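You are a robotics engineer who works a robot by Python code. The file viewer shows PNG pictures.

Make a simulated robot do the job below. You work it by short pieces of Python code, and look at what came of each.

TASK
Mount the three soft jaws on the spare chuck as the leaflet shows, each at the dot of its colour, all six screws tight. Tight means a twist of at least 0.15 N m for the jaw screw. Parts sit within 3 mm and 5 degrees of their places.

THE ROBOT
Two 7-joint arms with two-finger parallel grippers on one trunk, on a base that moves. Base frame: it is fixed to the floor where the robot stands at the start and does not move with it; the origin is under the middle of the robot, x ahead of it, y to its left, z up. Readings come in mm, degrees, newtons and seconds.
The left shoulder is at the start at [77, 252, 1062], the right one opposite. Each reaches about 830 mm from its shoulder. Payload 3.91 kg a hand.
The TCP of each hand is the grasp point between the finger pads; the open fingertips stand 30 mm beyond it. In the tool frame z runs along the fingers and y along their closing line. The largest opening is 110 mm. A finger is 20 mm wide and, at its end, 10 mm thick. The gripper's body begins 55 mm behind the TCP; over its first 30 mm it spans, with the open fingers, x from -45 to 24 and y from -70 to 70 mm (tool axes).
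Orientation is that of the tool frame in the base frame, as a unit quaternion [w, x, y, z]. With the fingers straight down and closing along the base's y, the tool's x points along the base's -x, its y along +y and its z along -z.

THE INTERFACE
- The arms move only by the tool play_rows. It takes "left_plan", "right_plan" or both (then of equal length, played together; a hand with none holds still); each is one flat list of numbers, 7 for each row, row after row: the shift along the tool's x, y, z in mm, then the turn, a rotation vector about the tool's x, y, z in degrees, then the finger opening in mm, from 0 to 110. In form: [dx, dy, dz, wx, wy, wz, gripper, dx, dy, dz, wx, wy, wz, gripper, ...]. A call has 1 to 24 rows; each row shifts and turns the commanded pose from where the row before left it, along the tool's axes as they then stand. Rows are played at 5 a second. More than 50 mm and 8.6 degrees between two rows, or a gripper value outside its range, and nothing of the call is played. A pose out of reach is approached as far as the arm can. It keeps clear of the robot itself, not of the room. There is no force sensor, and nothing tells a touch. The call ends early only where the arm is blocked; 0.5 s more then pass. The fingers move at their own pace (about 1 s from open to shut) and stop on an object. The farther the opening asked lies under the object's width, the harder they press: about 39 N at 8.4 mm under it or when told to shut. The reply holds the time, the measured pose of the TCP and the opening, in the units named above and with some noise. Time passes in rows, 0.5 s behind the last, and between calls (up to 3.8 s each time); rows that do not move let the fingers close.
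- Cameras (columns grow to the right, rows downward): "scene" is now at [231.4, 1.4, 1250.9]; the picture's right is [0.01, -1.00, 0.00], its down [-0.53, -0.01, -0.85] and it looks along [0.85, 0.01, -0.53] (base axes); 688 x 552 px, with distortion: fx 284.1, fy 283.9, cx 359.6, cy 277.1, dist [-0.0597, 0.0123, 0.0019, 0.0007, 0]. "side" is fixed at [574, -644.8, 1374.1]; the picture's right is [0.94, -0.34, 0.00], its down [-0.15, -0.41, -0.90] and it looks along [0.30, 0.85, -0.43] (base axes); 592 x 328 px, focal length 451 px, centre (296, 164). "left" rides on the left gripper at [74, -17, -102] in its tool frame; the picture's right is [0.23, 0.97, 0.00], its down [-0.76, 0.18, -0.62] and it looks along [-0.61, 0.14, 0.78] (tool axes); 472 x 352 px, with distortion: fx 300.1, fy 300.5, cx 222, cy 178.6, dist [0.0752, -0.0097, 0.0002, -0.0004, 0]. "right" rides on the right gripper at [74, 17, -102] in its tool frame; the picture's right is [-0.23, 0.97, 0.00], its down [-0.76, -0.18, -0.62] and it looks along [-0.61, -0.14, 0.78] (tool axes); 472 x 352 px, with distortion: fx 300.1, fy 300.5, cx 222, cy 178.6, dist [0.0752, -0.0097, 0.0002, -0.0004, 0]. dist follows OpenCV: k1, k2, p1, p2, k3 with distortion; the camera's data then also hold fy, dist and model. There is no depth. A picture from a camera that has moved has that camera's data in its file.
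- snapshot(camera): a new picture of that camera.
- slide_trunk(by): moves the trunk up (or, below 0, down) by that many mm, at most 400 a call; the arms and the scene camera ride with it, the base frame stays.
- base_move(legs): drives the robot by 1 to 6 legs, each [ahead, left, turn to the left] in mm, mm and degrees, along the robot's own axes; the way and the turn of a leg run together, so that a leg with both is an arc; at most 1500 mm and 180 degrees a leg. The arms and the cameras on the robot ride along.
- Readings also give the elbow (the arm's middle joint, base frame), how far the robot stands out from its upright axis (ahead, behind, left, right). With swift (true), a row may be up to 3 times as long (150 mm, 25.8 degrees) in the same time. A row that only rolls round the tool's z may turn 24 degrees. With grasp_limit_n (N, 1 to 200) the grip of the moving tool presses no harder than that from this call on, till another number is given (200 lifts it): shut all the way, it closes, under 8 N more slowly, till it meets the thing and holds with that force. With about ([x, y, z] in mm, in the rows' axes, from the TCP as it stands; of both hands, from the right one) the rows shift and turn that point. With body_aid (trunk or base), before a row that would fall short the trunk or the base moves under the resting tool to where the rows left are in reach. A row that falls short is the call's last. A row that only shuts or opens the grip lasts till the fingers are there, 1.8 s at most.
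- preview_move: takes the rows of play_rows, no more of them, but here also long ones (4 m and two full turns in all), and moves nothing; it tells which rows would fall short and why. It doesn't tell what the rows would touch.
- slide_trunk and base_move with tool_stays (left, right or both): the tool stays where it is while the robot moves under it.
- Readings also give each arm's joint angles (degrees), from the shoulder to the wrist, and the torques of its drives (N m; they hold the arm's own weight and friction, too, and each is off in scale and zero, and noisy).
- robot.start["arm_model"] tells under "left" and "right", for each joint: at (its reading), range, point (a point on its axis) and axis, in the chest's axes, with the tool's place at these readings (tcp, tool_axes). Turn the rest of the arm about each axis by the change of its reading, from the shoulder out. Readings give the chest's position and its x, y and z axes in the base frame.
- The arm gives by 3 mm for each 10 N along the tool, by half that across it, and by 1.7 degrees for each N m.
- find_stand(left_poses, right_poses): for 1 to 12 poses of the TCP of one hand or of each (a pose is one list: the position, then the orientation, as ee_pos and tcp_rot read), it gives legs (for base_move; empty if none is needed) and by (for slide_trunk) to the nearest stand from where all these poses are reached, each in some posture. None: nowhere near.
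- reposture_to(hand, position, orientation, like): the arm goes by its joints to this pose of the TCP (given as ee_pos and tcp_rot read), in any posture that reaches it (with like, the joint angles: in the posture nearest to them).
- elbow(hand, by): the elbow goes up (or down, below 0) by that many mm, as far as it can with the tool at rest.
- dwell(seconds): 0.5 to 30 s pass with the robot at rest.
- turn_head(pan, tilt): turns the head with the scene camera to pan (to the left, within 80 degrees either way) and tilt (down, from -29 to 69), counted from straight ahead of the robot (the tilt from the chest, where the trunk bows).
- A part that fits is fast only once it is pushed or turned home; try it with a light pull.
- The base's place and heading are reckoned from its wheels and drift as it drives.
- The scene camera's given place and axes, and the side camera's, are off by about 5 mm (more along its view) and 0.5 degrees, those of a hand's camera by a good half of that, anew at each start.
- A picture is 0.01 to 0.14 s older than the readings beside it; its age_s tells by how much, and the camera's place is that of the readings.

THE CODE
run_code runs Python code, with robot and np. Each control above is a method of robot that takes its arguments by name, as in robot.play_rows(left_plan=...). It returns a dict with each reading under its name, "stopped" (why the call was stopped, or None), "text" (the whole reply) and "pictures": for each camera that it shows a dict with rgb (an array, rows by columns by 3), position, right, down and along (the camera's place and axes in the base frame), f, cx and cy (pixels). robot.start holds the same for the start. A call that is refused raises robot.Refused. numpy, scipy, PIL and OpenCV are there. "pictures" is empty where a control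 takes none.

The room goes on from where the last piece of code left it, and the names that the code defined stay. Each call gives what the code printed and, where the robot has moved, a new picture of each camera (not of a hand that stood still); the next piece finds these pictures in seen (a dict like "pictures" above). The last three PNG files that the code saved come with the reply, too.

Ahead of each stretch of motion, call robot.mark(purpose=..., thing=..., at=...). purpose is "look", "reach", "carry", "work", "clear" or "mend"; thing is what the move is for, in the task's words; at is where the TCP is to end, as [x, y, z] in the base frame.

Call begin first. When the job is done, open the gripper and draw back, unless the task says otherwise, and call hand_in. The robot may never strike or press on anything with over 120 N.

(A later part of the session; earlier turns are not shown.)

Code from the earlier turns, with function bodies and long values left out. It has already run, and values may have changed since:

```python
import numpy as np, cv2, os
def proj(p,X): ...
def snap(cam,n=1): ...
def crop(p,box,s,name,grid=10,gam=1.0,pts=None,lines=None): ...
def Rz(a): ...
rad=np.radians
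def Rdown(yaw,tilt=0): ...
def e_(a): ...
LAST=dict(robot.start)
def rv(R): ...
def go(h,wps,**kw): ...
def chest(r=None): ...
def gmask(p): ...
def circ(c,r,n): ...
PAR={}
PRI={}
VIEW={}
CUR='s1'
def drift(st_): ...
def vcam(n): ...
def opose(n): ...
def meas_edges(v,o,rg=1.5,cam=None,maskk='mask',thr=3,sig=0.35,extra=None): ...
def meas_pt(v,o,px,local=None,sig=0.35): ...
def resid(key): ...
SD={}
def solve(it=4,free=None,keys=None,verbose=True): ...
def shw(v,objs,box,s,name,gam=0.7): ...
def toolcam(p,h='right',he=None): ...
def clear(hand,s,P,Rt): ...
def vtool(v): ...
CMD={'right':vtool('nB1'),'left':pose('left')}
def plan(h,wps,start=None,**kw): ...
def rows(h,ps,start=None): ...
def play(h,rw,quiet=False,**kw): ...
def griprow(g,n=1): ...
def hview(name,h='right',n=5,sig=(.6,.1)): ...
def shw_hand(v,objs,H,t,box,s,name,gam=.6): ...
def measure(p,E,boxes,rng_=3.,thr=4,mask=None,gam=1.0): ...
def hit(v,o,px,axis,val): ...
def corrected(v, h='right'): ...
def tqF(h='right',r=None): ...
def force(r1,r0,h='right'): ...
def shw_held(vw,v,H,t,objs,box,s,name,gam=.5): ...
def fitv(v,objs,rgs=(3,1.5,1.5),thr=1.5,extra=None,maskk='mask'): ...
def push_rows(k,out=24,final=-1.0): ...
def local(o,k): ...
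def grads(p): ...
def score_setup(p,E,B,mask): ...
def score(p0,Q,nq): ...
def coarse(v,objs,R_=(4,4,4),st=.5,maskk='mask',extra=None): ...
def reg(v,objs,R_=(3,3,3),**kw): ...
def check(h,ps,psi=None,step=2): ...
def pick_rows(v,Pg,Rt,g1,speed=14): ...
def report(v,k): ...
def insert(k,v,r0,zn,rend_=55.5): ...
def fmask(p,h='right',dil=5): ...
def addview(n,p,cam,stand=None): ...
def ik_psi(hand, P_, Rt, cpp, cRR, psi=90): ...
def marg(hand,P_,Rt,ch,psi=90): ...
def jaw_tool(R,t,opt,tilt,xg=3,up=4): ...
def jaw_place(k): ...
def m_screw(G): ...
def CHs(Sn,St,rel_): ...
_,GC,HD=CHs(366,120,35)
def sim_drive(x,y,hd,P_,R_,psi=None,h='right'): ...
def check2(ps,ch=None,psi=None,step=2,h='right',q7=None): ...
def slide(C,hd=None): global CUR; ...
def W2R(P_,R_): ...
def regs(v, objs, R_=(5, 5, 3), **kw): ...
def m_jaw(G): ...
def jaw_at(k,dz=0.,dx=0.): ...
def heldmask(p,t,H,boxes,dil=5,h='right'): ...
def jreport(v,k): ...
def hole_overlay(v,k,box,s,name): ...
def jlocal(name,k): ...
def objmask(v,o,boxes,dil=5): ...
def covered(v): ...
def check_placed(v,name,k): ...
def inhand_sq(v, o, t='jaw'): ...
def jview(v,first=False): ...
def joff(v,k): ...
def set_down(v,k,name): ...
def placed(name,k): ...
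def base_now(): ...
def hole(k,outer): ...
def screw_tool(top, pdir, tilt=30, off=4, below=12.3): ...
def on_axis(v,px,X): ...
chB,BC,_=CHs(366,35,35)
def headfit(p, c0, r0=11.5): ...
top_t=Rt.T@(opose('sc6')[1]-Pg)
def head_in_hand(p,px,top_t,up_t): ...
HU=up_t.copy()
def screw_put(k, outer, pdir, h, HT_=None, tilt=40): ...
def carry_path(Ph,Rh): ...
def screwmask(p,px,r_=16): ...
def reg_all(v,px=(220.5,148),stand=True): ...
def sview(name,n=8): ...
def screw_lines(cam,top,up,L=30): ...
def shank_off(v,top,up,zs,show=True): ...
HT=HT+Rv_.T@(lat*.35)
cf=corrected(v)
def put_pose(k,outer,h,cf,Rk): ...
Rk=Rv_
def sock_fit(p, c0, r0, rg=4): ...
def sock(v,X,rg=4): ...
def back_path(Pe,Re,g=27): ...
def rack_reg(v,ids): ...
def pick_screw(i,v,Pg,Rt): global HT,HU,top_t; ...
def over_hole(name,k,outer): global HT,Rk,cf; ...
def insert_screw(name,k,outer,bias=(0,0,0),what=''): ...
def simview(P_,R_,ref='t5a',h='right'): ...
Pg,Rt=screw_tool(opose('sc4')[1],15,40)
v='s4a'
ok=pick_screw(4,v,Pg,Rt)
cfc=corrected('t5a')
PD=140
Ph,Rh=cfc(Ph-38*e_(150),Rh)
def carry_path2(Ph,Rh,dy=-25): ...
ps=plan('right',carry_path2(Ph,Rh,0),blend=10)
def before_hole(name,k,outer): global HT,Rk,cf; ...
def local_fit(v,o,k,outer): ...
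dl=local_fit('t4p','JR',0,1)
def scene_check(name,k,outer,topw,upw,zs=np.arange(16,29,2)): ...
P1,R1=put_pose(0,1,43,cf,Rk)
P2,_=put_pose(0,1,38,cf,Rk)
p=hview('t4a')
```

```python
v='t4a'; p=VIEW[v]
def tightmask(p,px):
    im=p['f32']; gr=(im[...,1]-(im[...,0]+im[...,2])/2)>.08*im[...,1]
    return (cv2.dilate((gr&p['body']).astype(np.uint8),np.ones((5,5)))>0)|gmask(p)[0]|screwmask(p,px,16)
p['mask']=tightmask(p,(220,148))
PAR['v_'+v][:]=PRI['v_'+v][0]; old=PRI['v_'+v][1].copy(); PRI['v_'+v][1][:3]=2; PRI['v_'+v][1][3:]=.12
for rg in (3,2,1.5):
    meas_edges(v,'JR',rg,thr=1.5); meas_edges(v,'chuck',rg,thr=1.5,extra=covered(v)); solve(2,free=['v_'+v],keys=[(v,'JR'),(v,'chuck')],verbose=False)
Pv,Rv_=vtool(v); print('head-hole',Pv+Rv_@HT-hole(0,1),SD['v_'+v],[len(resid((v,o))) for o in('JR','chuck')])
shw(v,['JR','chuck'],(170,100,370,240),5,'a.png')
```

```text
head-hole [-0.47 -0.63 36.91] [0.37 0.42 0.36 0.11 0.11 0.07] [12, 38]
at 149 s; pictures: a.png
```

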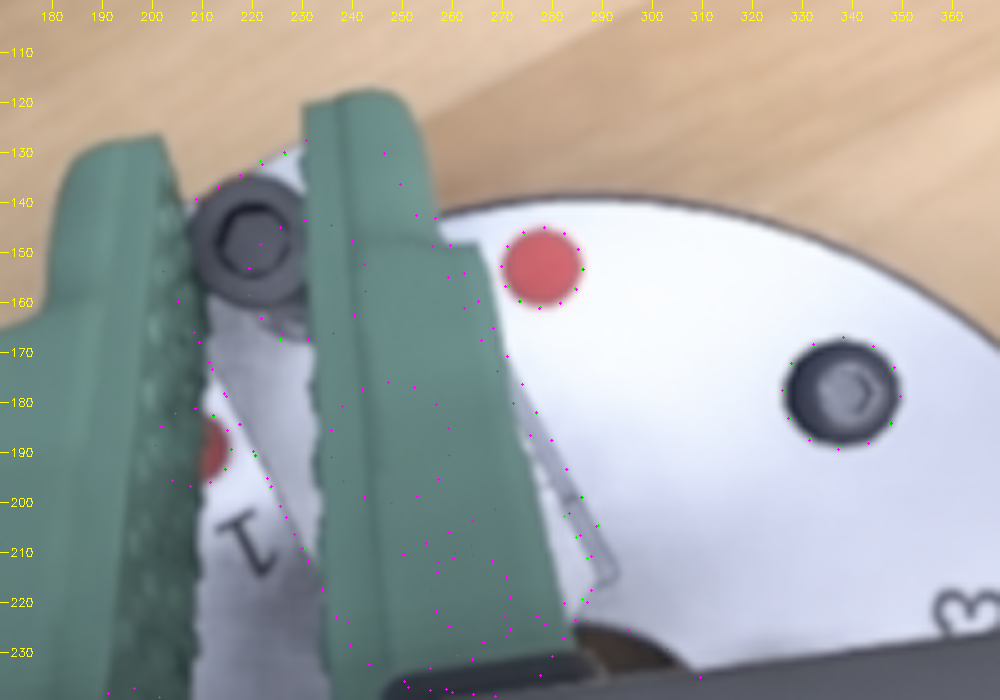

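```python
def reg_tight(v,objs,px=(220,148),show=None):
    p=VIEW[v]; p['mask']=tightmask(p,px)
    PAR['v_'+v][:]=PRI['v_'+v][0]; PRI['v_'+v][1][:3]=2; PRI['v_'+v][1][3:]=.12; ks=[(v,o) for o in objs+['chuck']]
    for rg in (3,2,1.5):
        for o in objs: meas_edges(v,o,rg,thr=1.5)
        meas_edges(v,'chuck',rg,thr=1.5,extra=covered(v)); solve(2,free=['v_'+v],keys=ks,verbose=False)
    print(v,'vis-cmd',vtool(v)[0]-p['cmd'][0],'sd',SD['v_'+v],[(len(resid(k)),round(float(np.median(np.abs(resid(k)))*.35),2)) for k in ks if len(resid(k))])
def insert2(name,k,outer,d,what):
    # d: head minus hole as measured now
    P0,R0c=CMD['right']; r0=LAST; dz=d[2]-16.3; c=np.array([-d[0],-d[1],0])
    r=go('right',[(P0+c-[0,0,5],R0c,None,8),(P0+c-[0,0,dz],R0c,None,6)],blend=2,quiet=True); F=force(r,r0)
    p=hview(name+'b'); c,r_,s=sock_fit(p,proj(toolcam(p),HT)[0],7.8,3); H2=head_in_hand(p,c,top_t,HU)
    reg_tight(name+'b',['JR','JY','JB'],c); Pv,Rv_=vtool(name+'b'); d=Pv+Rv_@HT-hole(k,outer); print('F',F,'head-hole',d,'slip',H2-HT)
    if abs(F[2])<4 and d[2]<17.8 and np.linalg.norm(H2-HT)<.7:
        robot.mark(purpose='clear',thing=what,at=[float(x) for x in CMD['right'][0]])
        r=play('right',griprow(24),quiet=True); p=hview(name+'c'); reg_tight(name+'c',['JR','JY','JB'],(224,150)); print('released')
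    crop(p,(170,100,290,200),8,'a.png',gam=.6)
    sp=snap('scene',8); q=proj(vcam('T'+name+'a'),hole(k,outer))[0].astype(int); crop(sp,(q[0]-30,q[1]-28,q[0]+30,q[1]+20),15,'b.png',gam=.6)
insert2('t4',0,1,np.array([-.6,-.7,37.3]),'jaw screw in the red jaw (outer hole)')
```

```text
t4b cam-cmd [ 0.42 -1.3  -0.1 ] [ 0.07 -0.02 -0.05] read-cmd [ 0.19 -0.54 -0.9 ]
t4b vis-cmd [-2.07 -0.65 -0.44] sd [0.33 0.34 0.32 0.11 0.11 0.08] [(14, 0.36), (29, 0.19)]
F [-0.76 -2.45 -0.56] head-hole [ 0.74  0.65 16.41] slip [0.04 0.01 0.03]
t4c cam-cmd [ 0.51 -1.3   0.09] [ 0.07 -0.06 -0.08] read-cmd [ 0.29 -0.54 -0.7 ]
t4c vis-cmd [-1.95 -0.63 -0.64] sd [0.33 0.3  0.3  0.1  0.1  0.07] [(29, 0.47), (23, 0.15)]
released
at 151 s; pictures: scene, right, side, a.png, b.png
```

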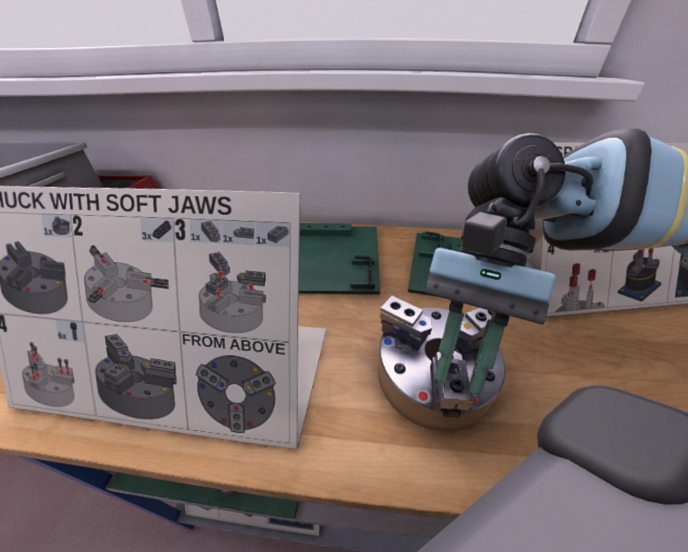

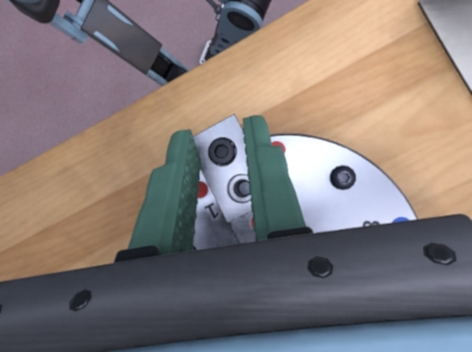

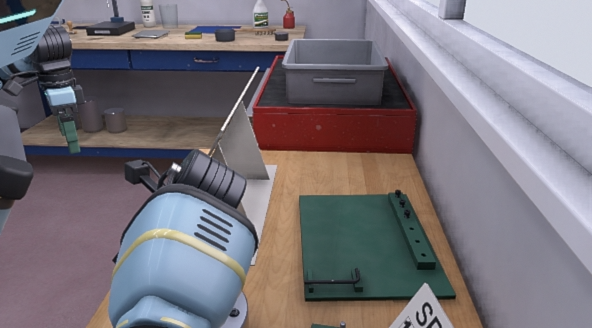

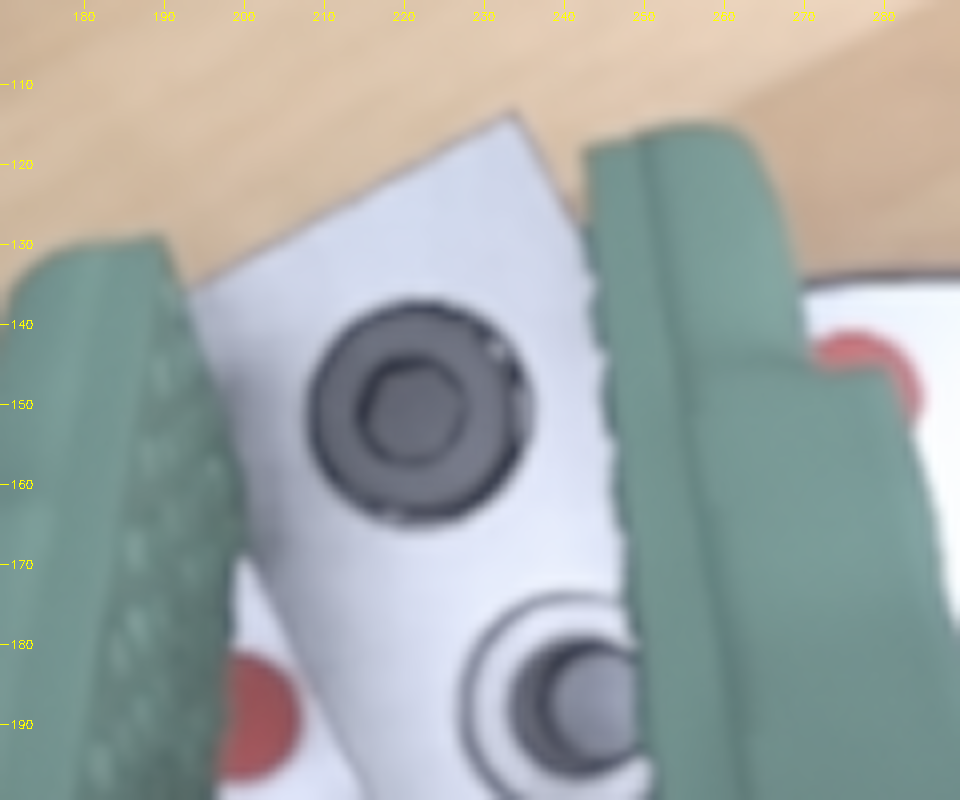

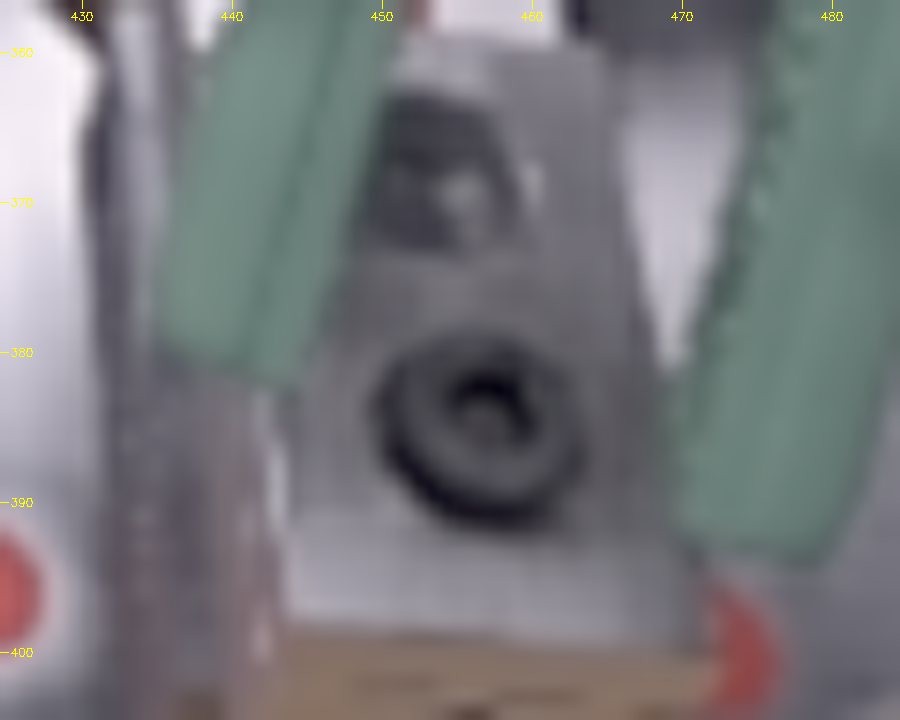

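```python
P0,R0c=CMD['right']
W1=np.array([740,-165,1025.]); RW1=Rdown(85+180,-40)
ps=plan('right',[(P0+[0,0,16],R0c,27,25),(P0+[50,-10,42],Rz(rad(-10))@R0c,27),(W1,RW1,27)],blend=10); print(len(ps)); q7=check2(ps,step=2,psi=90)
R_,t_=drift(CUR); Cr=R_.T@(np.array([*BC[:2],0])-t_); print(BC,Cr,HD-PAR[CUR][2],LAST['robot x, y, heading'])
Pn,Rn,chB=sim_drive(Cr[0],Cr[1],HD-PAR[CUR][2],W1,RW1,psi=90)
for i,pd in ((3,10),(2,15),(1,20)):
    Pg,Rt=screw_tool(opose('sc%d'%i)[1],pd,40); Pe,Re=W2R(Pg+[0,0,18],Rt)
    if i==3:
        ps2=plan('right',[(Pe+[-70,-15,45],Rz(rad(14))@Re,27),(Pe+[0,0,8],Re,27),(Pe,Re,27,20)],start=(Pn,Rn),blend=10); check2(ps2,ch=chB,psi=88,q7=q7)
    check2([(*W2R(Pg,Rt),0)],ch=chB,psi=85,q7=30)
for k,o,pd in ((0,0,150),(0,0,160),(0,0,170),(2,0,130),(2,0,150),(2,1,130),(2,1,150)):
    Ph,Rh=W2R(*screw_put(k,o,pd,16)); print(k,o,pd,end=' '); check2([(Ph,Rh,0)],ch=chB,psi=92,q7=-70)
```

```text
10
[ 562. -114. 1009.] [ 151   74 -105  127  -38   83  -71] [132. 114.] 
[ 621. -129. 1025.] [ 158   75 -112  118  -39   81  -66] [111. 125.] 
[ 670. -144. 1025.] [ 161   76 -116  113  -43   76  -59] [89. 97.] 
[ 719. -159. 1025.] [ 161   76 -117  108  -48   71  -50] [71. 73.] 
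[ 740. -165. 1025.] [ 161   75 -116  106  -50   69  -46] [65. 65.] 
[222.68 126.36   0.  ] [225.54 125.86   0.  ] 12.657322512283598 [193.2, 42.6, 12.9]
[ 740. -165. 1025.] [65. 65.]
[ 746. -149. 1025.] [69. 77.]
[ 753. -133. 1025.] [75. 89.]
[ 759. -116. 1025.] [ 82. 103.]
[ 765. -100. 1025.] [ 90. 117.]
[ 771.  -84. 1025.] [ 98. 120.]
[ 794.  -74. 1019.] [ 159   73 -116  105  -54   63  -39] [100. 113.] 
[ 846.  -52. 1005.] [ 147   68 -106  103  -68   57  -19] [108. 104.] 
[899. -29. 991.] [138  61 -99  98 -84  54   4] [109.  93.] 
[951.  -7. 977.] [132  52 -95  90 -99  56  25] [97. 68.] 
[1016.   12.  948.] [ 127   39  -93   73 -110   58   38] [101.  52.] 
[1043.   18.  926.] [ 124   33  -92   63 -112   57   40] [106.  52.] 
[1043.   18.  908.] [ 124   33  -96   63 -112   54   42] [109.  52.] 
[1056.   56.  908.] [ 124   26  -96   54 -107   51   33] [97. 54.] 
[1070.   95.  908.] [123  18 -95  41 -99  49  21] [66. 55.] 
0 0 150 [ 565. -119.  982.] [ 174   85 -131  129  -40   98  -90] [135. 104.] LIMIT
0 0 160 [ 566. -116.  982.] [ 149   82 -106  128  -40  102  -95] [130.  89.] 
0 0 170 [ 567. -114.  982.] [ 140   78  -97  127  -41  106 -100] [107.  76.] 
2 0 130 [ 656. -111.  982.] [ 148   81 -106  114  -43   91  -82] [94. 90.] 
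2 0 150 [ 659. -107.  982.] [136  73 -95 109 -43 102 -94] [101.  80.] 
2 1 130 [673. -97. 982.] [140  77 -99 111 -44  91 -81] [92. 76.] 
2 1 150 [677. -93. 982.] [133  70 -93 105 -44 102 -94] [102.  66.]
at 151 s; pictures: none, as the robot has not moved
```

```python
Pg,Rt=screw_tool(opose('sc3')[1],10,40)
robot.mark(purpose='reach',thing='jaw screw for the red jaw (inner hole)',at=[float(x) for x in W2R(Pg,Rt)[0]])
r=play('right',rows('right',ps),quiet=True)
r=slide(BC); print(r['robot x, y, heading'],CUR,PAR[CUR])
if not r['stopped']:
    Pe,Re=W2R(Pg+[0,0,20],Rt)
    ps2=plan('right',[(Pe+[-70,-15,43],Rz(rad(14))@Re,27),(Pe+[0,0,8],Re,27),(Pe,Re,27,20)],blend=10); check2(ps2,step=3)
    r=play('right',rows('right',ps2))
    v='s3a'; p=hview(v,sig=(3.,.2))
    shw(v,['sc3','sc2','sc1'],(0,70,280,200),3.6,'a.png')
```

```text
[226.0, 124.2, 12.7] None head pan, tilt: [-29.9, 40.1]
t=155.0 right P=[ 771.5  -84.1 1025.8] z=[ 0.06  0.64 -0.77] x=[0.07 0.76 0.64] gap=27.2 q=[135.2, 76.2, -86.4, 105.9, -56.2, 74.2, -41.7] tq=[11.38, -3.0, 8.75, -1.05, 0.38, -0.55, -0.03] elbow=[521.9, -389.7, 1087.8] chest=[279.0, 138.8, 1073.9] stopped=None
[226.0, 124.2, 12.7] s7 [-2.86  0.5  -0.06]
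[ 820.  -64. 1012.] [130  72 -83 104 -67  67 -26] [ 97. 106.] 
[898. -29. 991.] [124  61 -80  97 -90  62   4] [90. 93.] 
[979.   4. 967.] [ 121   46  -80   83 -111   64   30] [95. 57.] 
[1043.   18.  928.] [ 119   33  -81   62 -119   61   37] [107.  52.] 
t=157.9 right P=[1041.5   19.4  928.7] z=[ 0.63  0.12 -0.77] x=[0.75 0.14 0.64] gap=27.2 q=[128.2, 32.5, -99.8, 62.6, -107.4, 53.5, 40.7] tq=[21.96, -1.02, 8.07, -1.55, -0.24, -0.64, -0.1] elbow=[674.5, -186.8, 1086.5] chest=[279.8, 138.3, 1072.6] stopped=None
   cmd [1043.3    17.92  927.58] read-cmd [-1.8   1.48  1.12] [ 0.04 -0.07  0.59]
s3a cam-cmd [-1.26  1.35  2.02] [ 0.11 -0.24  0.57] read-cmd [-1.8   1.48  1.12]
at 158 s; pictures: scene, right, left, side, a.png
```

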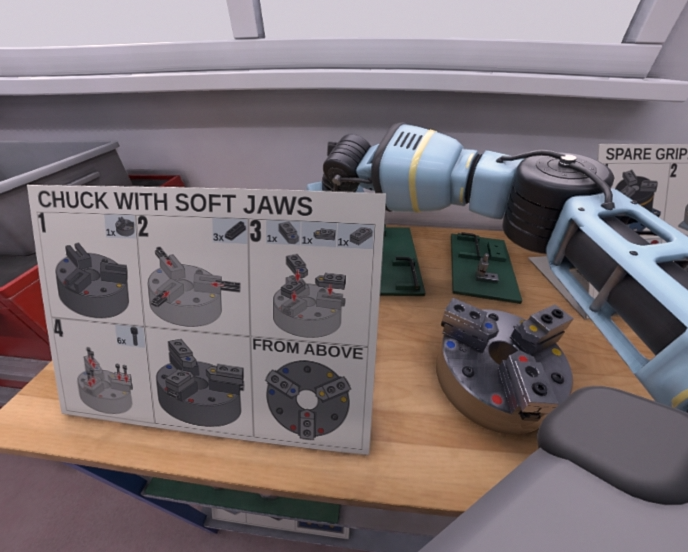

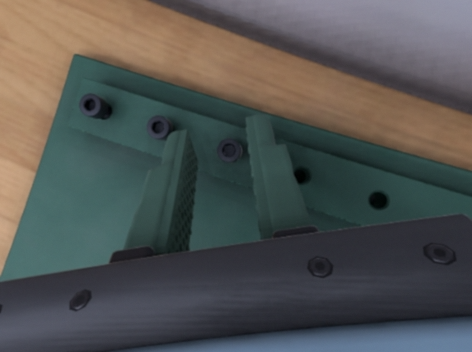

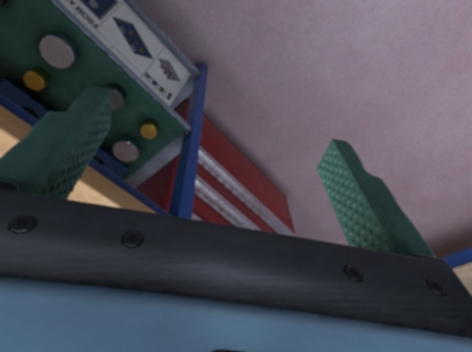

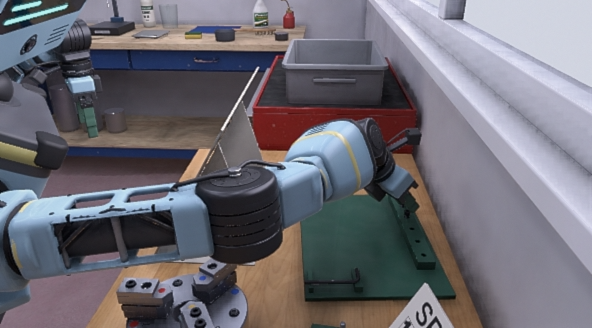

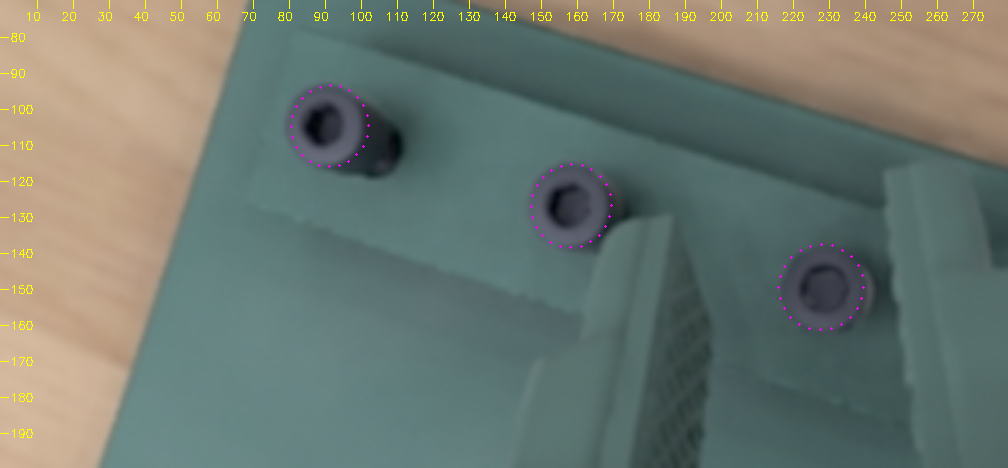

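```python
CMD['right']=(CMD['right'][0]+[-1.5,1.4,0],Rz(rad(.58))@CMD['right'][1]); p=hview(v,sig=(.7,.12))
for vv,ids in (('s4a',[1]),('s5a',[2]),('s3a',[1,2,3])):
    for i in ids:
        c,r_,s=sock(vv,opose('sc%d'%i)[1],rg=5); print(vv,i,c,round(float(s),2)); meas_pt(vv,'sc%d'%i,c,'(0, 0, 0)',0.4)
solve(3,free=['v_s3a','v_s4a','v_s5a','v_s6a','s7']+['o_sc%d'%i for i in range(1,7)])
print([opose('sc%d'%i)[1] for i in (1,2,3)],PAR['s7'],'vis-cmd',vtool(v)[0]-VIEW[v]['cmd'][0],rv(vtool(v)[1]@VIEW[v]['cmd'][1].T))
Pg,Rt=screw_tool(opose('sc3')[1],10,40); print(corrected(v)(Pg,Rt)[0]-CMD['right'][0])
ok=pick_screw(3,v,Pg,Rt); print(ok)
PD=160
Ph,Rh=screw_put(0,0,PD,44); Ph,Rh=W2R(Ph-20*e_(170),Rh)
ps=plan('right',carry_path2(Ph,Rh,-5),blend=10); print(len(ps)); check2(ps,step=2,psi=90)
```

```text
s3a cam-cmd [ 0.24 -0.05  2.02] [ 0.11 -0.23 -0.01] read-cmd [-0.3   0.08  1.12]
s4a 1 [23.03 64.01] 0.85
s5a 2 [20.13 93.96] 0.85
s3a 1 [ 89.79 104.43] 0.8
s3a 2 [157.71 126.85] 0.7
s3a 3 [228.62 149.78] 0.55
median px 0.166 last step 0.026
[array([1081.62,  100.38,  890.47]), array([1068.56,   60.13,  890.47]), array([1055.56,   20.06,  890.47])] [-2.16  0.55 -0.07] vis-cmd [-2.29 -0.51  0.16] [ 0.06 -0.22 -0.09]
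[  0.67  -1.46 -20.16]
gap 12.2 read-cmd [ 1.23  1.44 -0.52]
s3b cam-cmd [1.11 0.97 0.27] [ 0.29 -0.   -0.47] read-cmd [ 1.23  1.44 -0.52]
in hand [219.41 147.15] 0.59323776 [ 0.64 -0.27 22.87]
True
23
[1042.   18.  918.] [ 123   33  -90   63 -114   58   40] [108.  53.] 
[1023.   13.  951.] [ 126   38  -90   70 -110   60   37] [101.  46.] 
[964.  -5. 973.] [ 130   50  -91   86 -101   58   25] [96. 59.] 
[923. -22. 982.] [133  57 -93  92 -87  56   4] [96. 78.] 
[881. -39. 990.] [137  63 -96  96 -71  58 -18] [105.  99.] 
[839. -57. 999.] [ 141   68 -100   97  -58   64  -38] [94. 95.] 
[ 797.  -74. 1007.] [ 146   70 -104   98  -49   73  -55] [84. 93.] 
[ 755.  -91. 1016.] [ 151   72 -108   99  -43   83  -69] [83. 96.] 
[ 714. -109. 1024.] [ 156   73 -112  101  -39   93  -80] [ 88. 104.] 
[ 670. -124. 1030.] [ 162   74 -116  105  -37  101  -90] [100. 109.] 
[ 614. -121. 1017.] [ 164   77 -118  116  -36  104  -95] [124.  92.] 
[ 586. -120. 1010.] [ 164   78 -119  122  -36  104  -97] [137.  85.]
at 159 s; pictures: scene, right, side
```

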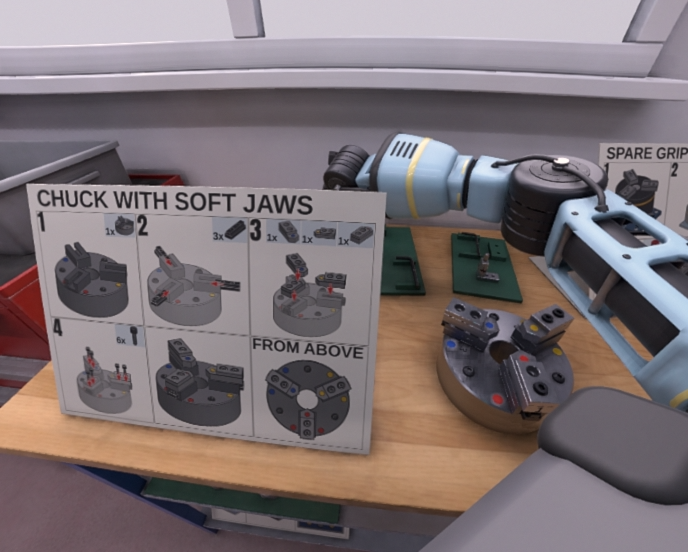

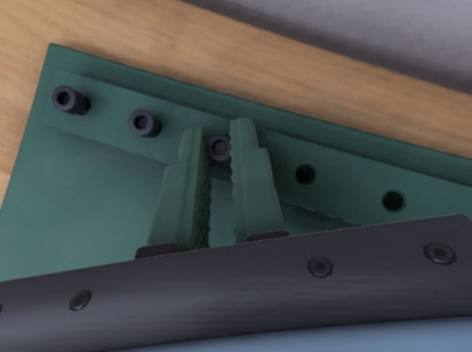

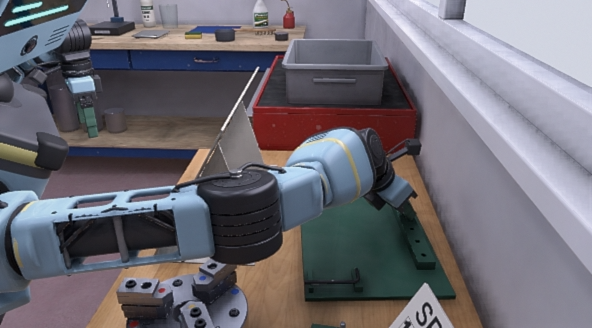

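```python
Ph,Rh=W2R(*screw_put(0,0,PD,40))
P0,R0c=CMD['right']
wps=[(P0+[0,0,35],R0c,None,20),(P0+[-60,-15,62],Rz(rad(12))@R0c,None),(Ph+[95,-8,26],Rz(rad(-22))@Rh,None),(Ph+[0,0,8],Rh,None),(Ph,Rh,None,20)]
ps=plan('right',wps,blend=10); check2(ps,step=4,psi=92)
robot.mark(purpose='carry',thing='jaw screw into the red jaw (inner hole)',at=[float(x) for x in Ph-[0,0,23.5]])
r=play('right',rows('right',ps))
def over2(name,k,outer):
    global HT,Rk,cf
    p=hview(name); c,r_,s=sock_fit(p,proj(toolcam(p),HT)[0],7.8,3); HT=head_in_hand(p,c,top_t,HU); print('in hand',c,s,HT)
    reg_tight(name,['JR','JY','JB'],c); Pv,Rk=vtool(name); cf=corrected(name); d=Pv+Rk@HT-hole(k,outer); print('head-hole',d,'axis',np.round(Rk@HU,3))
    shw(name,['JR','JY','JB','chuck'],(110,20,400,240),3.6,'a.png')
    lat=scene_check(name,k,outer,Pv+Rk@HT,Rk@HU); return d,lat
d,lat=over2('t3a',0,0)
```

```text
[1024.   13.  951.] [ 125   37  -88   70 -112   61   37] [101.  46.] 
[921. -22. 981.] [130  58 -90  93 -88  57   5] [93. 80.] 
[833. -56. 998.] [138  69 -96  99 -60  65 -36] [ 94. 101.] 
[ 746.  -90. 1015.] [ 148   74 -104  101  -44   83  -66] [ 85. 104.] 
[ 657. -123. 1031.] [ 161   77 -114  108  -37  101  -87] [104. 110.] 
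[ 566. -116. 1006.] [ 161   80 -114  126  -36  104  -94] [133.  86.] 
t=164.4 right P=[ 565.2 -113.1 1005.3] z=[-0.6   0.23 -0.77] x=[-0.72  0.26  0.64] gap=12.2 q=[127.5, 80.5, -78.5, 126.4, -38.0, 105.9, -89.1] tq=[8.69, -0.9, 7.37, -1.73, 0.62, -0.11, -0.01] elbow=[509.7, -396.3, 1079.0] chest=[278.7, 138.2, 1074.7] stopped=None
   cmd [ 565.86 -116.1  1006.05] read-cmd [-0.66  3.   -0.75] [ 0.19 -0.11 -0.37]
t3a cam-cmd [ 0.25  3.07 -0.17] [ 0.21 -0.07 -0.38] read-cmd [-0.66  3.   -0.75]
in hand [219.51 147.55] 0.59633803 [ 0.48 -0.26 22.74]
t3a vis-cmd [-2.17  2.38 -0.15] sd [0.36 0.36 0.27 0.1  0.1  0.07] [(34, 0.26), (30, 0.19)]
head-hole [ 0.53  2.34 39.85] axis [-0. -0.  1.]
lat [-0.91 -0.41 -0.  ]
[[16.   -0.    3.6   1.8 ]
 [18.   -0.    3.5   1.75]
 [20.   -4.    3.4  -0.3 ]
 [22.   -4.2   3.4  -0.4 ]
 [24.   -4.4   3.4  -0.5 ]
 [26.   -4.8   3.3  -0.75]
 [28.   -5.    3.3  -0.85]]
hole [[ 0.  -7.   7.2  0.1]]
at 164 s; pictures: scene, right, side, a.png, b.png
```

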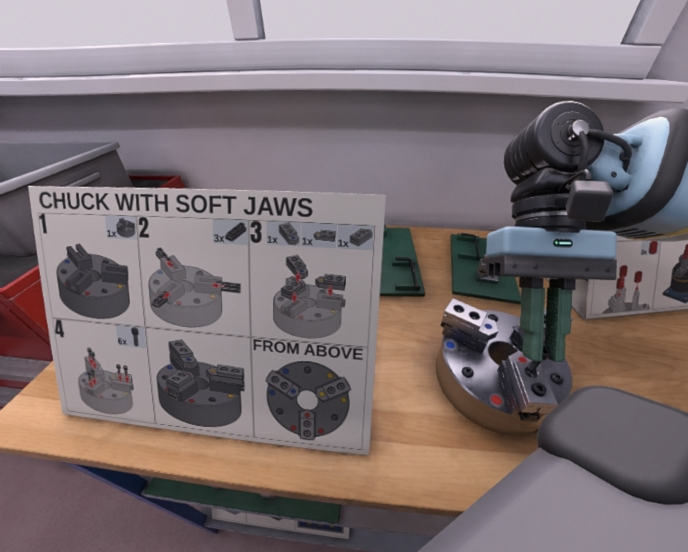

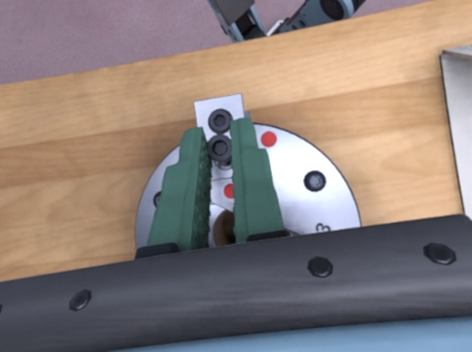

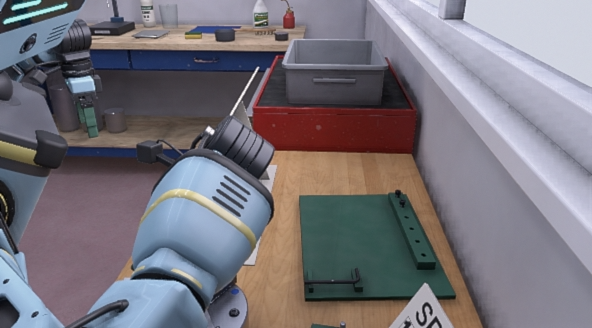

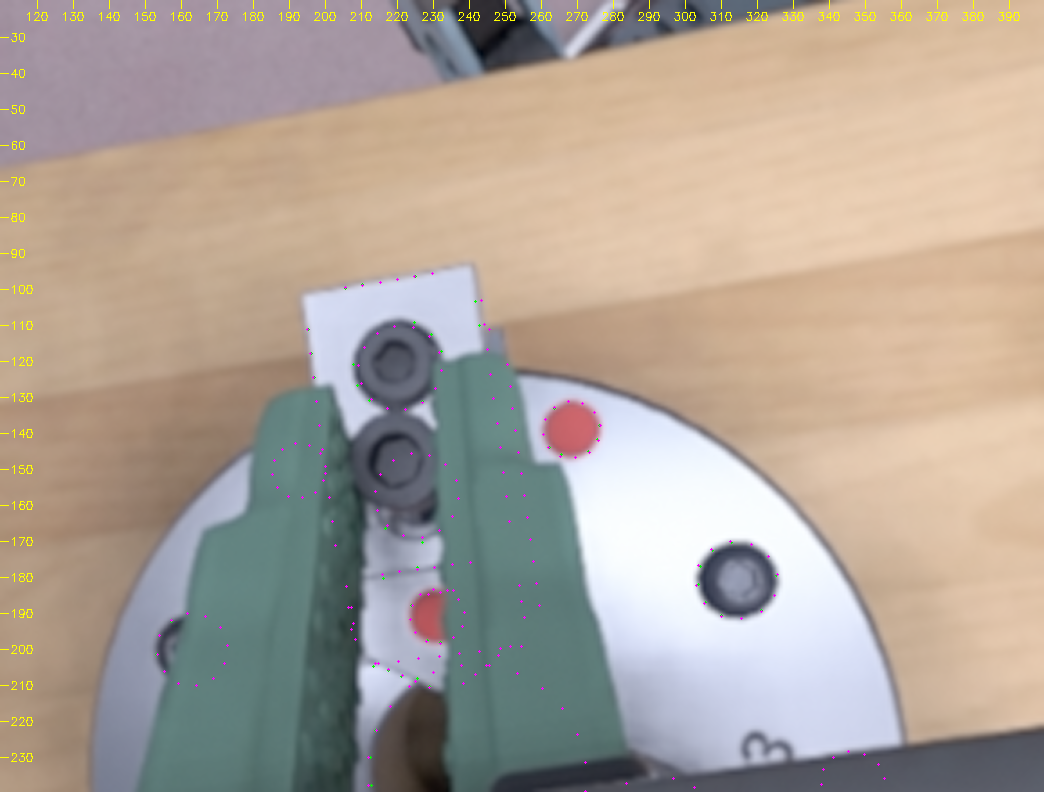

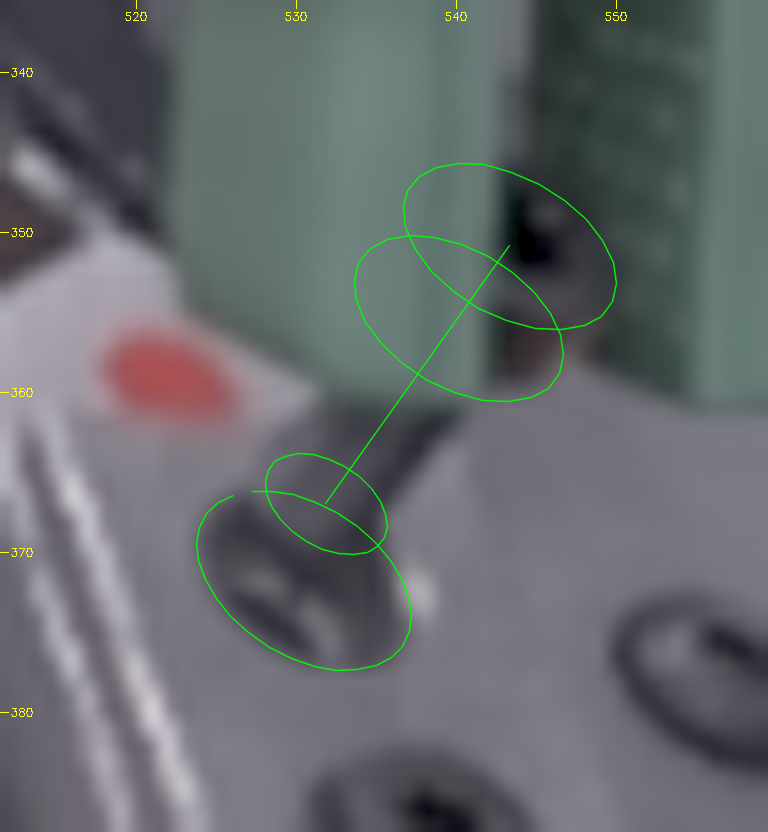

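```python
CMD['right']=(CMD['right'][0]+[0,2.6,0],Rz(rad(-.37))@CMD['right'][1])
insert2('t3',0,0,np.array([.75,2.45,39.85]),'jaw screw in the red jaw (inner hole)')
```

```text
t3b cam-cmd [0.05 1.28 0.77] [ 0.17 -0.1  -0.11] read-cmd [-0.21  0.15 -1.9 ]
t3b vis-cmd [-2.08  0.18  0.02] sd [0.29 0.3  0.19 0.09 0.09 0.07] [(37, 0.42), (33, 0.16)]
F [-1.47 -0.54 -1.82] head-hole [-0.17  0.32 16.5 ] slip [-0.01  0.05 -0.01]
t3c cam-cmd [-0.    1.33  0.67] [ 0.16 -0.12 -0.11] read-cmd [-0.21  0.25 -2.  ]
t3c vis-cmd [-1.84  0.31  0.35] sd [0.29 0.31 0.22 0.1  0.09 0.07] [(53, 0.25), (23, 0.23)]
released
at 166 s; pictures: scene, right, side, a.png, b.png
```

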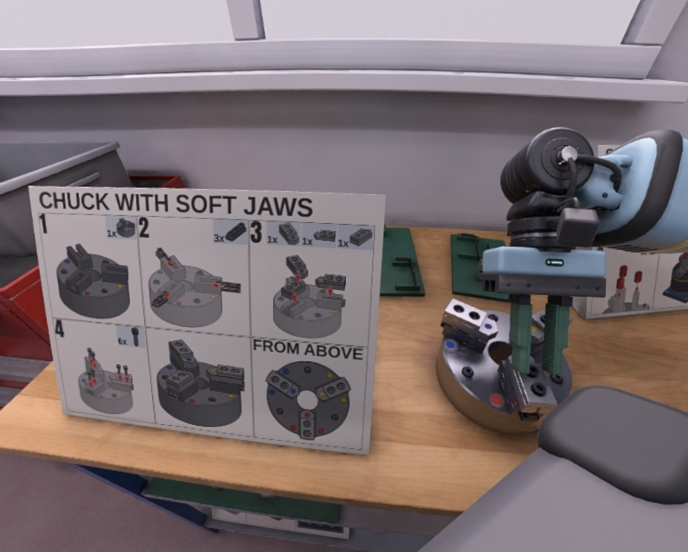

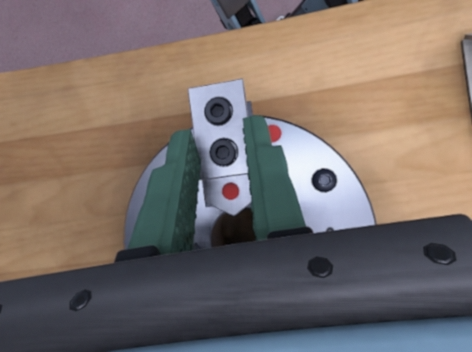

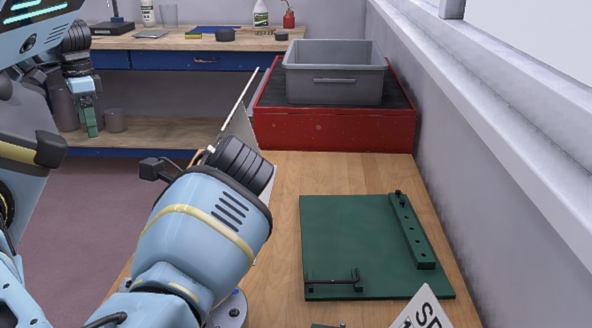

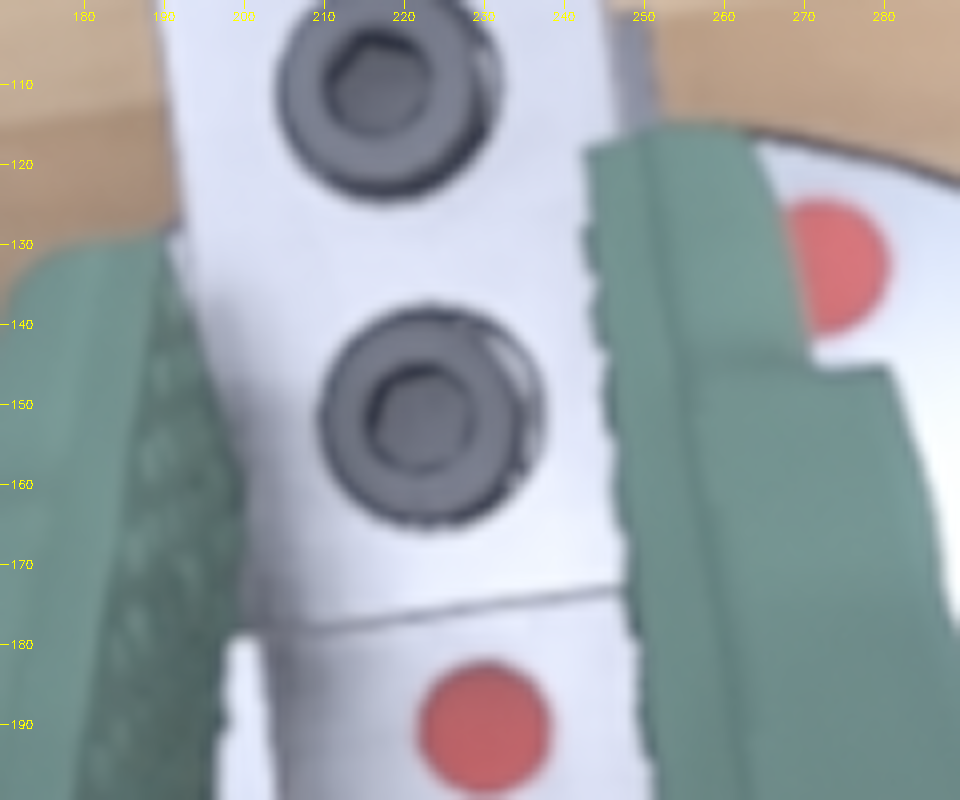

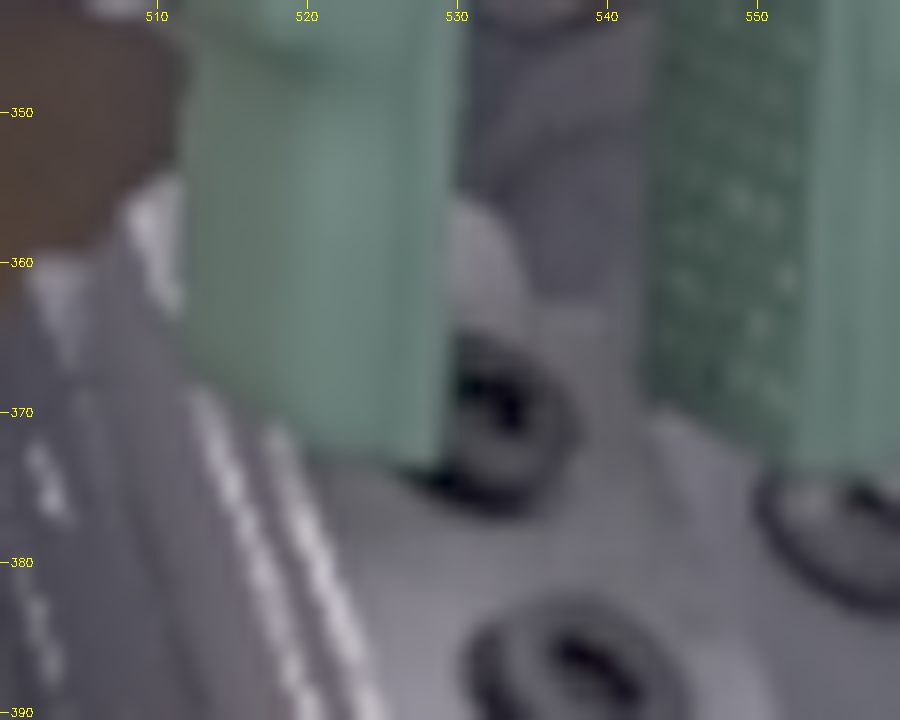

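```python
Pg,Rt=screw_tool(opose('sc2')[1],15,40); Pe,Re=W2R(Pg+[0,0,18],Rt)
def back_path2(Pe,Re,dy,g=27):
    P0,R0c=CMD['right']
    return [(P0+[0,0,14],R0c,g,25),(P0+[70,dy,42],Rz(rad(-16))@R0c,g),(Pe+[-70,-20,48],Rz(rad(14))@Re,g),(Pe+[0,0,8],Re,g),(Pe,Re,g,20)]
ps=plan('right',back_path2(Pe,Re,-12),blend=10); print(len(ps)); check2(ps,step=2,psi=90)
```

```text
21
[ 566. -116.  993.] [ 164   80 -120  127  -38  101  -96] [132.  89.] 
[ 621. -125. 1019.] [ 168   78 -124  115  -37  101  -92] [119. 104.] 
[ 674. -110. 1019.] [ 159   76 -116  108  -39   94  -83] [101.  95.] 
[ 723.  -87. 1012.] [ 151   74 -109  104  -42   84  -72] [92. 87.] 
[ 771.  -64. 1005.] [ 145   71 -103  101  -48   75  -59] [93. 99.] 
[820. -41. 998.] [139  67 -99  98 -56  65 -43] [100. 105.] 
[869. -18. 991.] [135  62 -95  95 -68  58 -24] [107. 104.] 
[917.   4. 983.] [132  55 -93  91 -83  55  -3] [97. 90.] 
[966.  27. 976.] [129  46 -91  83 -97  56  17] [100.  65.] 
[1029.   49.  949.] [ 125   33  -90   65 -107   57   29] [93. 52.] 
[1056.   57.  926.] [ 123   26  -90   53 -109   55   31] [93. 55.]
at 166 s; pictures: none, as the robot has not moved
```

```python
robot.mark(purpose='reach',thing='jaw screw for the blue jaw (inner hole)',at=[float(x) for x in W2R(Pg,Rt)[0]])
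r=play('right',rows('right',ps))
v='s2a'; p=hview(v,sig=(.8,.12)); rack_reg(v,[2,1])
print(corrected(v)(Pg,Rt)[0]-CMD['right'][0])
```

```text
t=170.8 right P=[1055.    57.9  925.6] z=[ 0.62  0.17 -0.77] x=[0.74 0.2  0.64] gap=27.2 q=[127.9, 25.4, -101.8, 53.1, -100.5, 50.3, 32.4] tq=[23.35, -0.03, 6.77, -1.37, -0.38, -0.58, 0.02] elbow=[681.3, -145.9, 1088.6] chest=[279.5, 139.3, 1075.5] stopped=None
   cmd [1055.71   56.51  925.58] read-cmd [-0.71  1.39  0.02] [-0.22  0.1   0.27]
s2a cam-cmd [0.04 1.73 0.54] [-0.1  -0.08  0.22] read-cmd [-0.71  1.39  0.02]
2 [226.87 148.74] 7.0 0.55 | 1 [157.4  119.88] 5.8 0.69 | 
vis-cmd [-3.09  0.66  0.24] [-0.09 -0.04  0.15]
[  0.85  -1.08 -18.24]
at 171 s; pictures: scene, right, side, a.png
```

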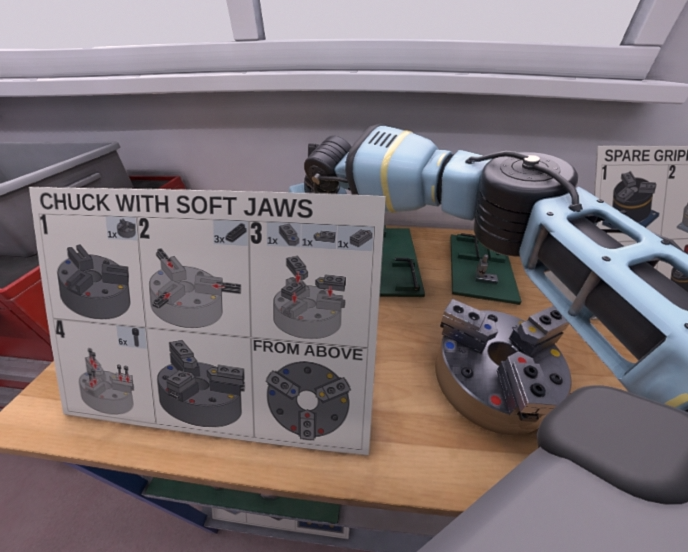

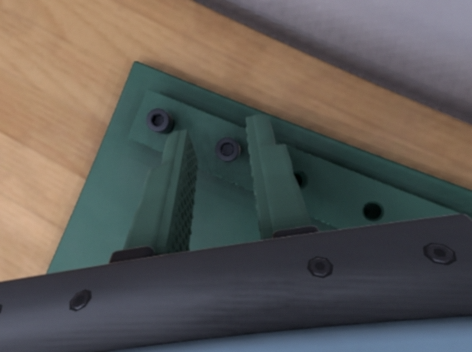

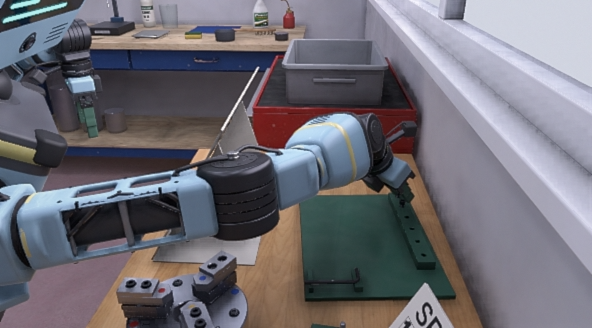

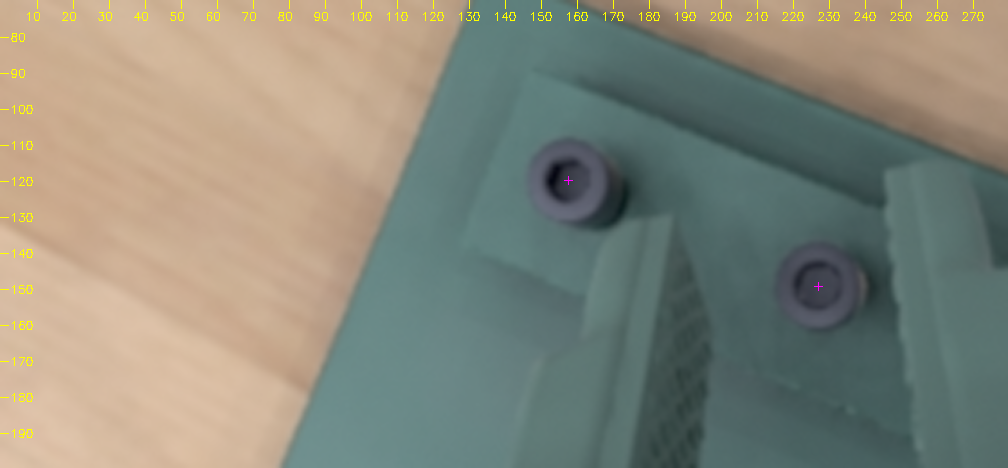

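```python
def minclear(ps,psi=90,h='right'):
    c=[clear(h,ik_psi(h,P_,R_,*chest(),psi),P_,R_) for P_,R_,g in ps]; return np.min(c,0)
def carry3(Ph,Rh,dy=0):
    P0,R0c=CMD['right']
    return [(P0+[0,0,35],R0c,None,20),(P0+[-60,-20,62],Rz(rad(12))@R0c,None),(Ph+[70,dy,24],Rz(rad(-22))@Rh,None),(Ph+[0,0,8],Rh,None),(Ph,Rh,None,20)]
if pick_screw(2,v,Pg,Rt):
    PD=145; Ph,Rh=W2R(*screw_put(2,0,PD,40)); Ph=Ph-[0,.5,0]
    ps=plan('right',carry3(Ph,Rh,10),blend=10); mc=minclear(ps); print(mc,len(ps))
    if mc.min()>30:
        robot.mark(purpose='carry',thing='jaw screw into the blue jaw (inner hole)',at=[float(x) for x in Ph-[0,0,23.5]])
        r=play('right',rows('right',ps)); d,lat=over2('t2a',2,0)
```

```text
gap 12.2 read-cmd [-0.56  0.97  0.06]
s2b cam-cmd [0.09 2.09 0.98] [ 0.13 -0.15  0.1 ] read-cmd [-0.56  0.97  0.06]
in hand [220.01 147.05] 0.5641948 [ 0.63  0.02 22.86]
[88.22 45.92] 20
t=176.8 right P=[ 657.2 -109.4 1005.6] z=[-0.52  0.36 -0.77] x=[-0.63  0.44  0.64] gap=12.2 q=[127.5, 74.2, -80.4, 109.0, -42.9, 104.6, -86.2] tq=[11.29, -0.77, 8.11, -0.99, 0.59, -0.18, -0.02] elbow=[538.6, -380.6, 1076.7] chest=[280.1, 139.4, 1074.2] stopped=None
   cmd [ 658.09 -108.4  1006.07] read-cmd [-0.89 -1.   -0.47] [-0.42 -0.26 -0.02]
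t2a cam-cmd [-0.28  0.15  0.91] [-0.33 -0.06 -0.08] read-cmd [-0.89 -1.   -0.47]
in hand [219.81 147.15] 0.5715857 [ 0.61 -0.08 22.85]
t2a vis-cmd [-2.13 -0.63  0.5 ] sd [0.27 0.25 0.13 0.06 0.07 0.03] [(78, 0.57), (80, 0.34), (16, 0.45), (76, 0.2)]
head-hole [ 0.34 -1.36 40.4 ] axis [-0.    0.01  1.  ]
lat [-0.75 -0.67  0.  ]
[[16.   -3.5   4.    0.25]
 [18.   -3.5   3.9   0.2 ]
 [20.   -3.4   3.9   0.25]
 [22.   -3.7   4.    0.15]
 [24.   -3.5   4.1   0.3 ]
 [26.   -3.3   4.    0.35]
 [28.   -3.6   4.    0.2 ]]
hole [[ 0.  -7.   7.8  0.4]]
at 177 s; pictures: scene, right, side, a.png, b.png
```

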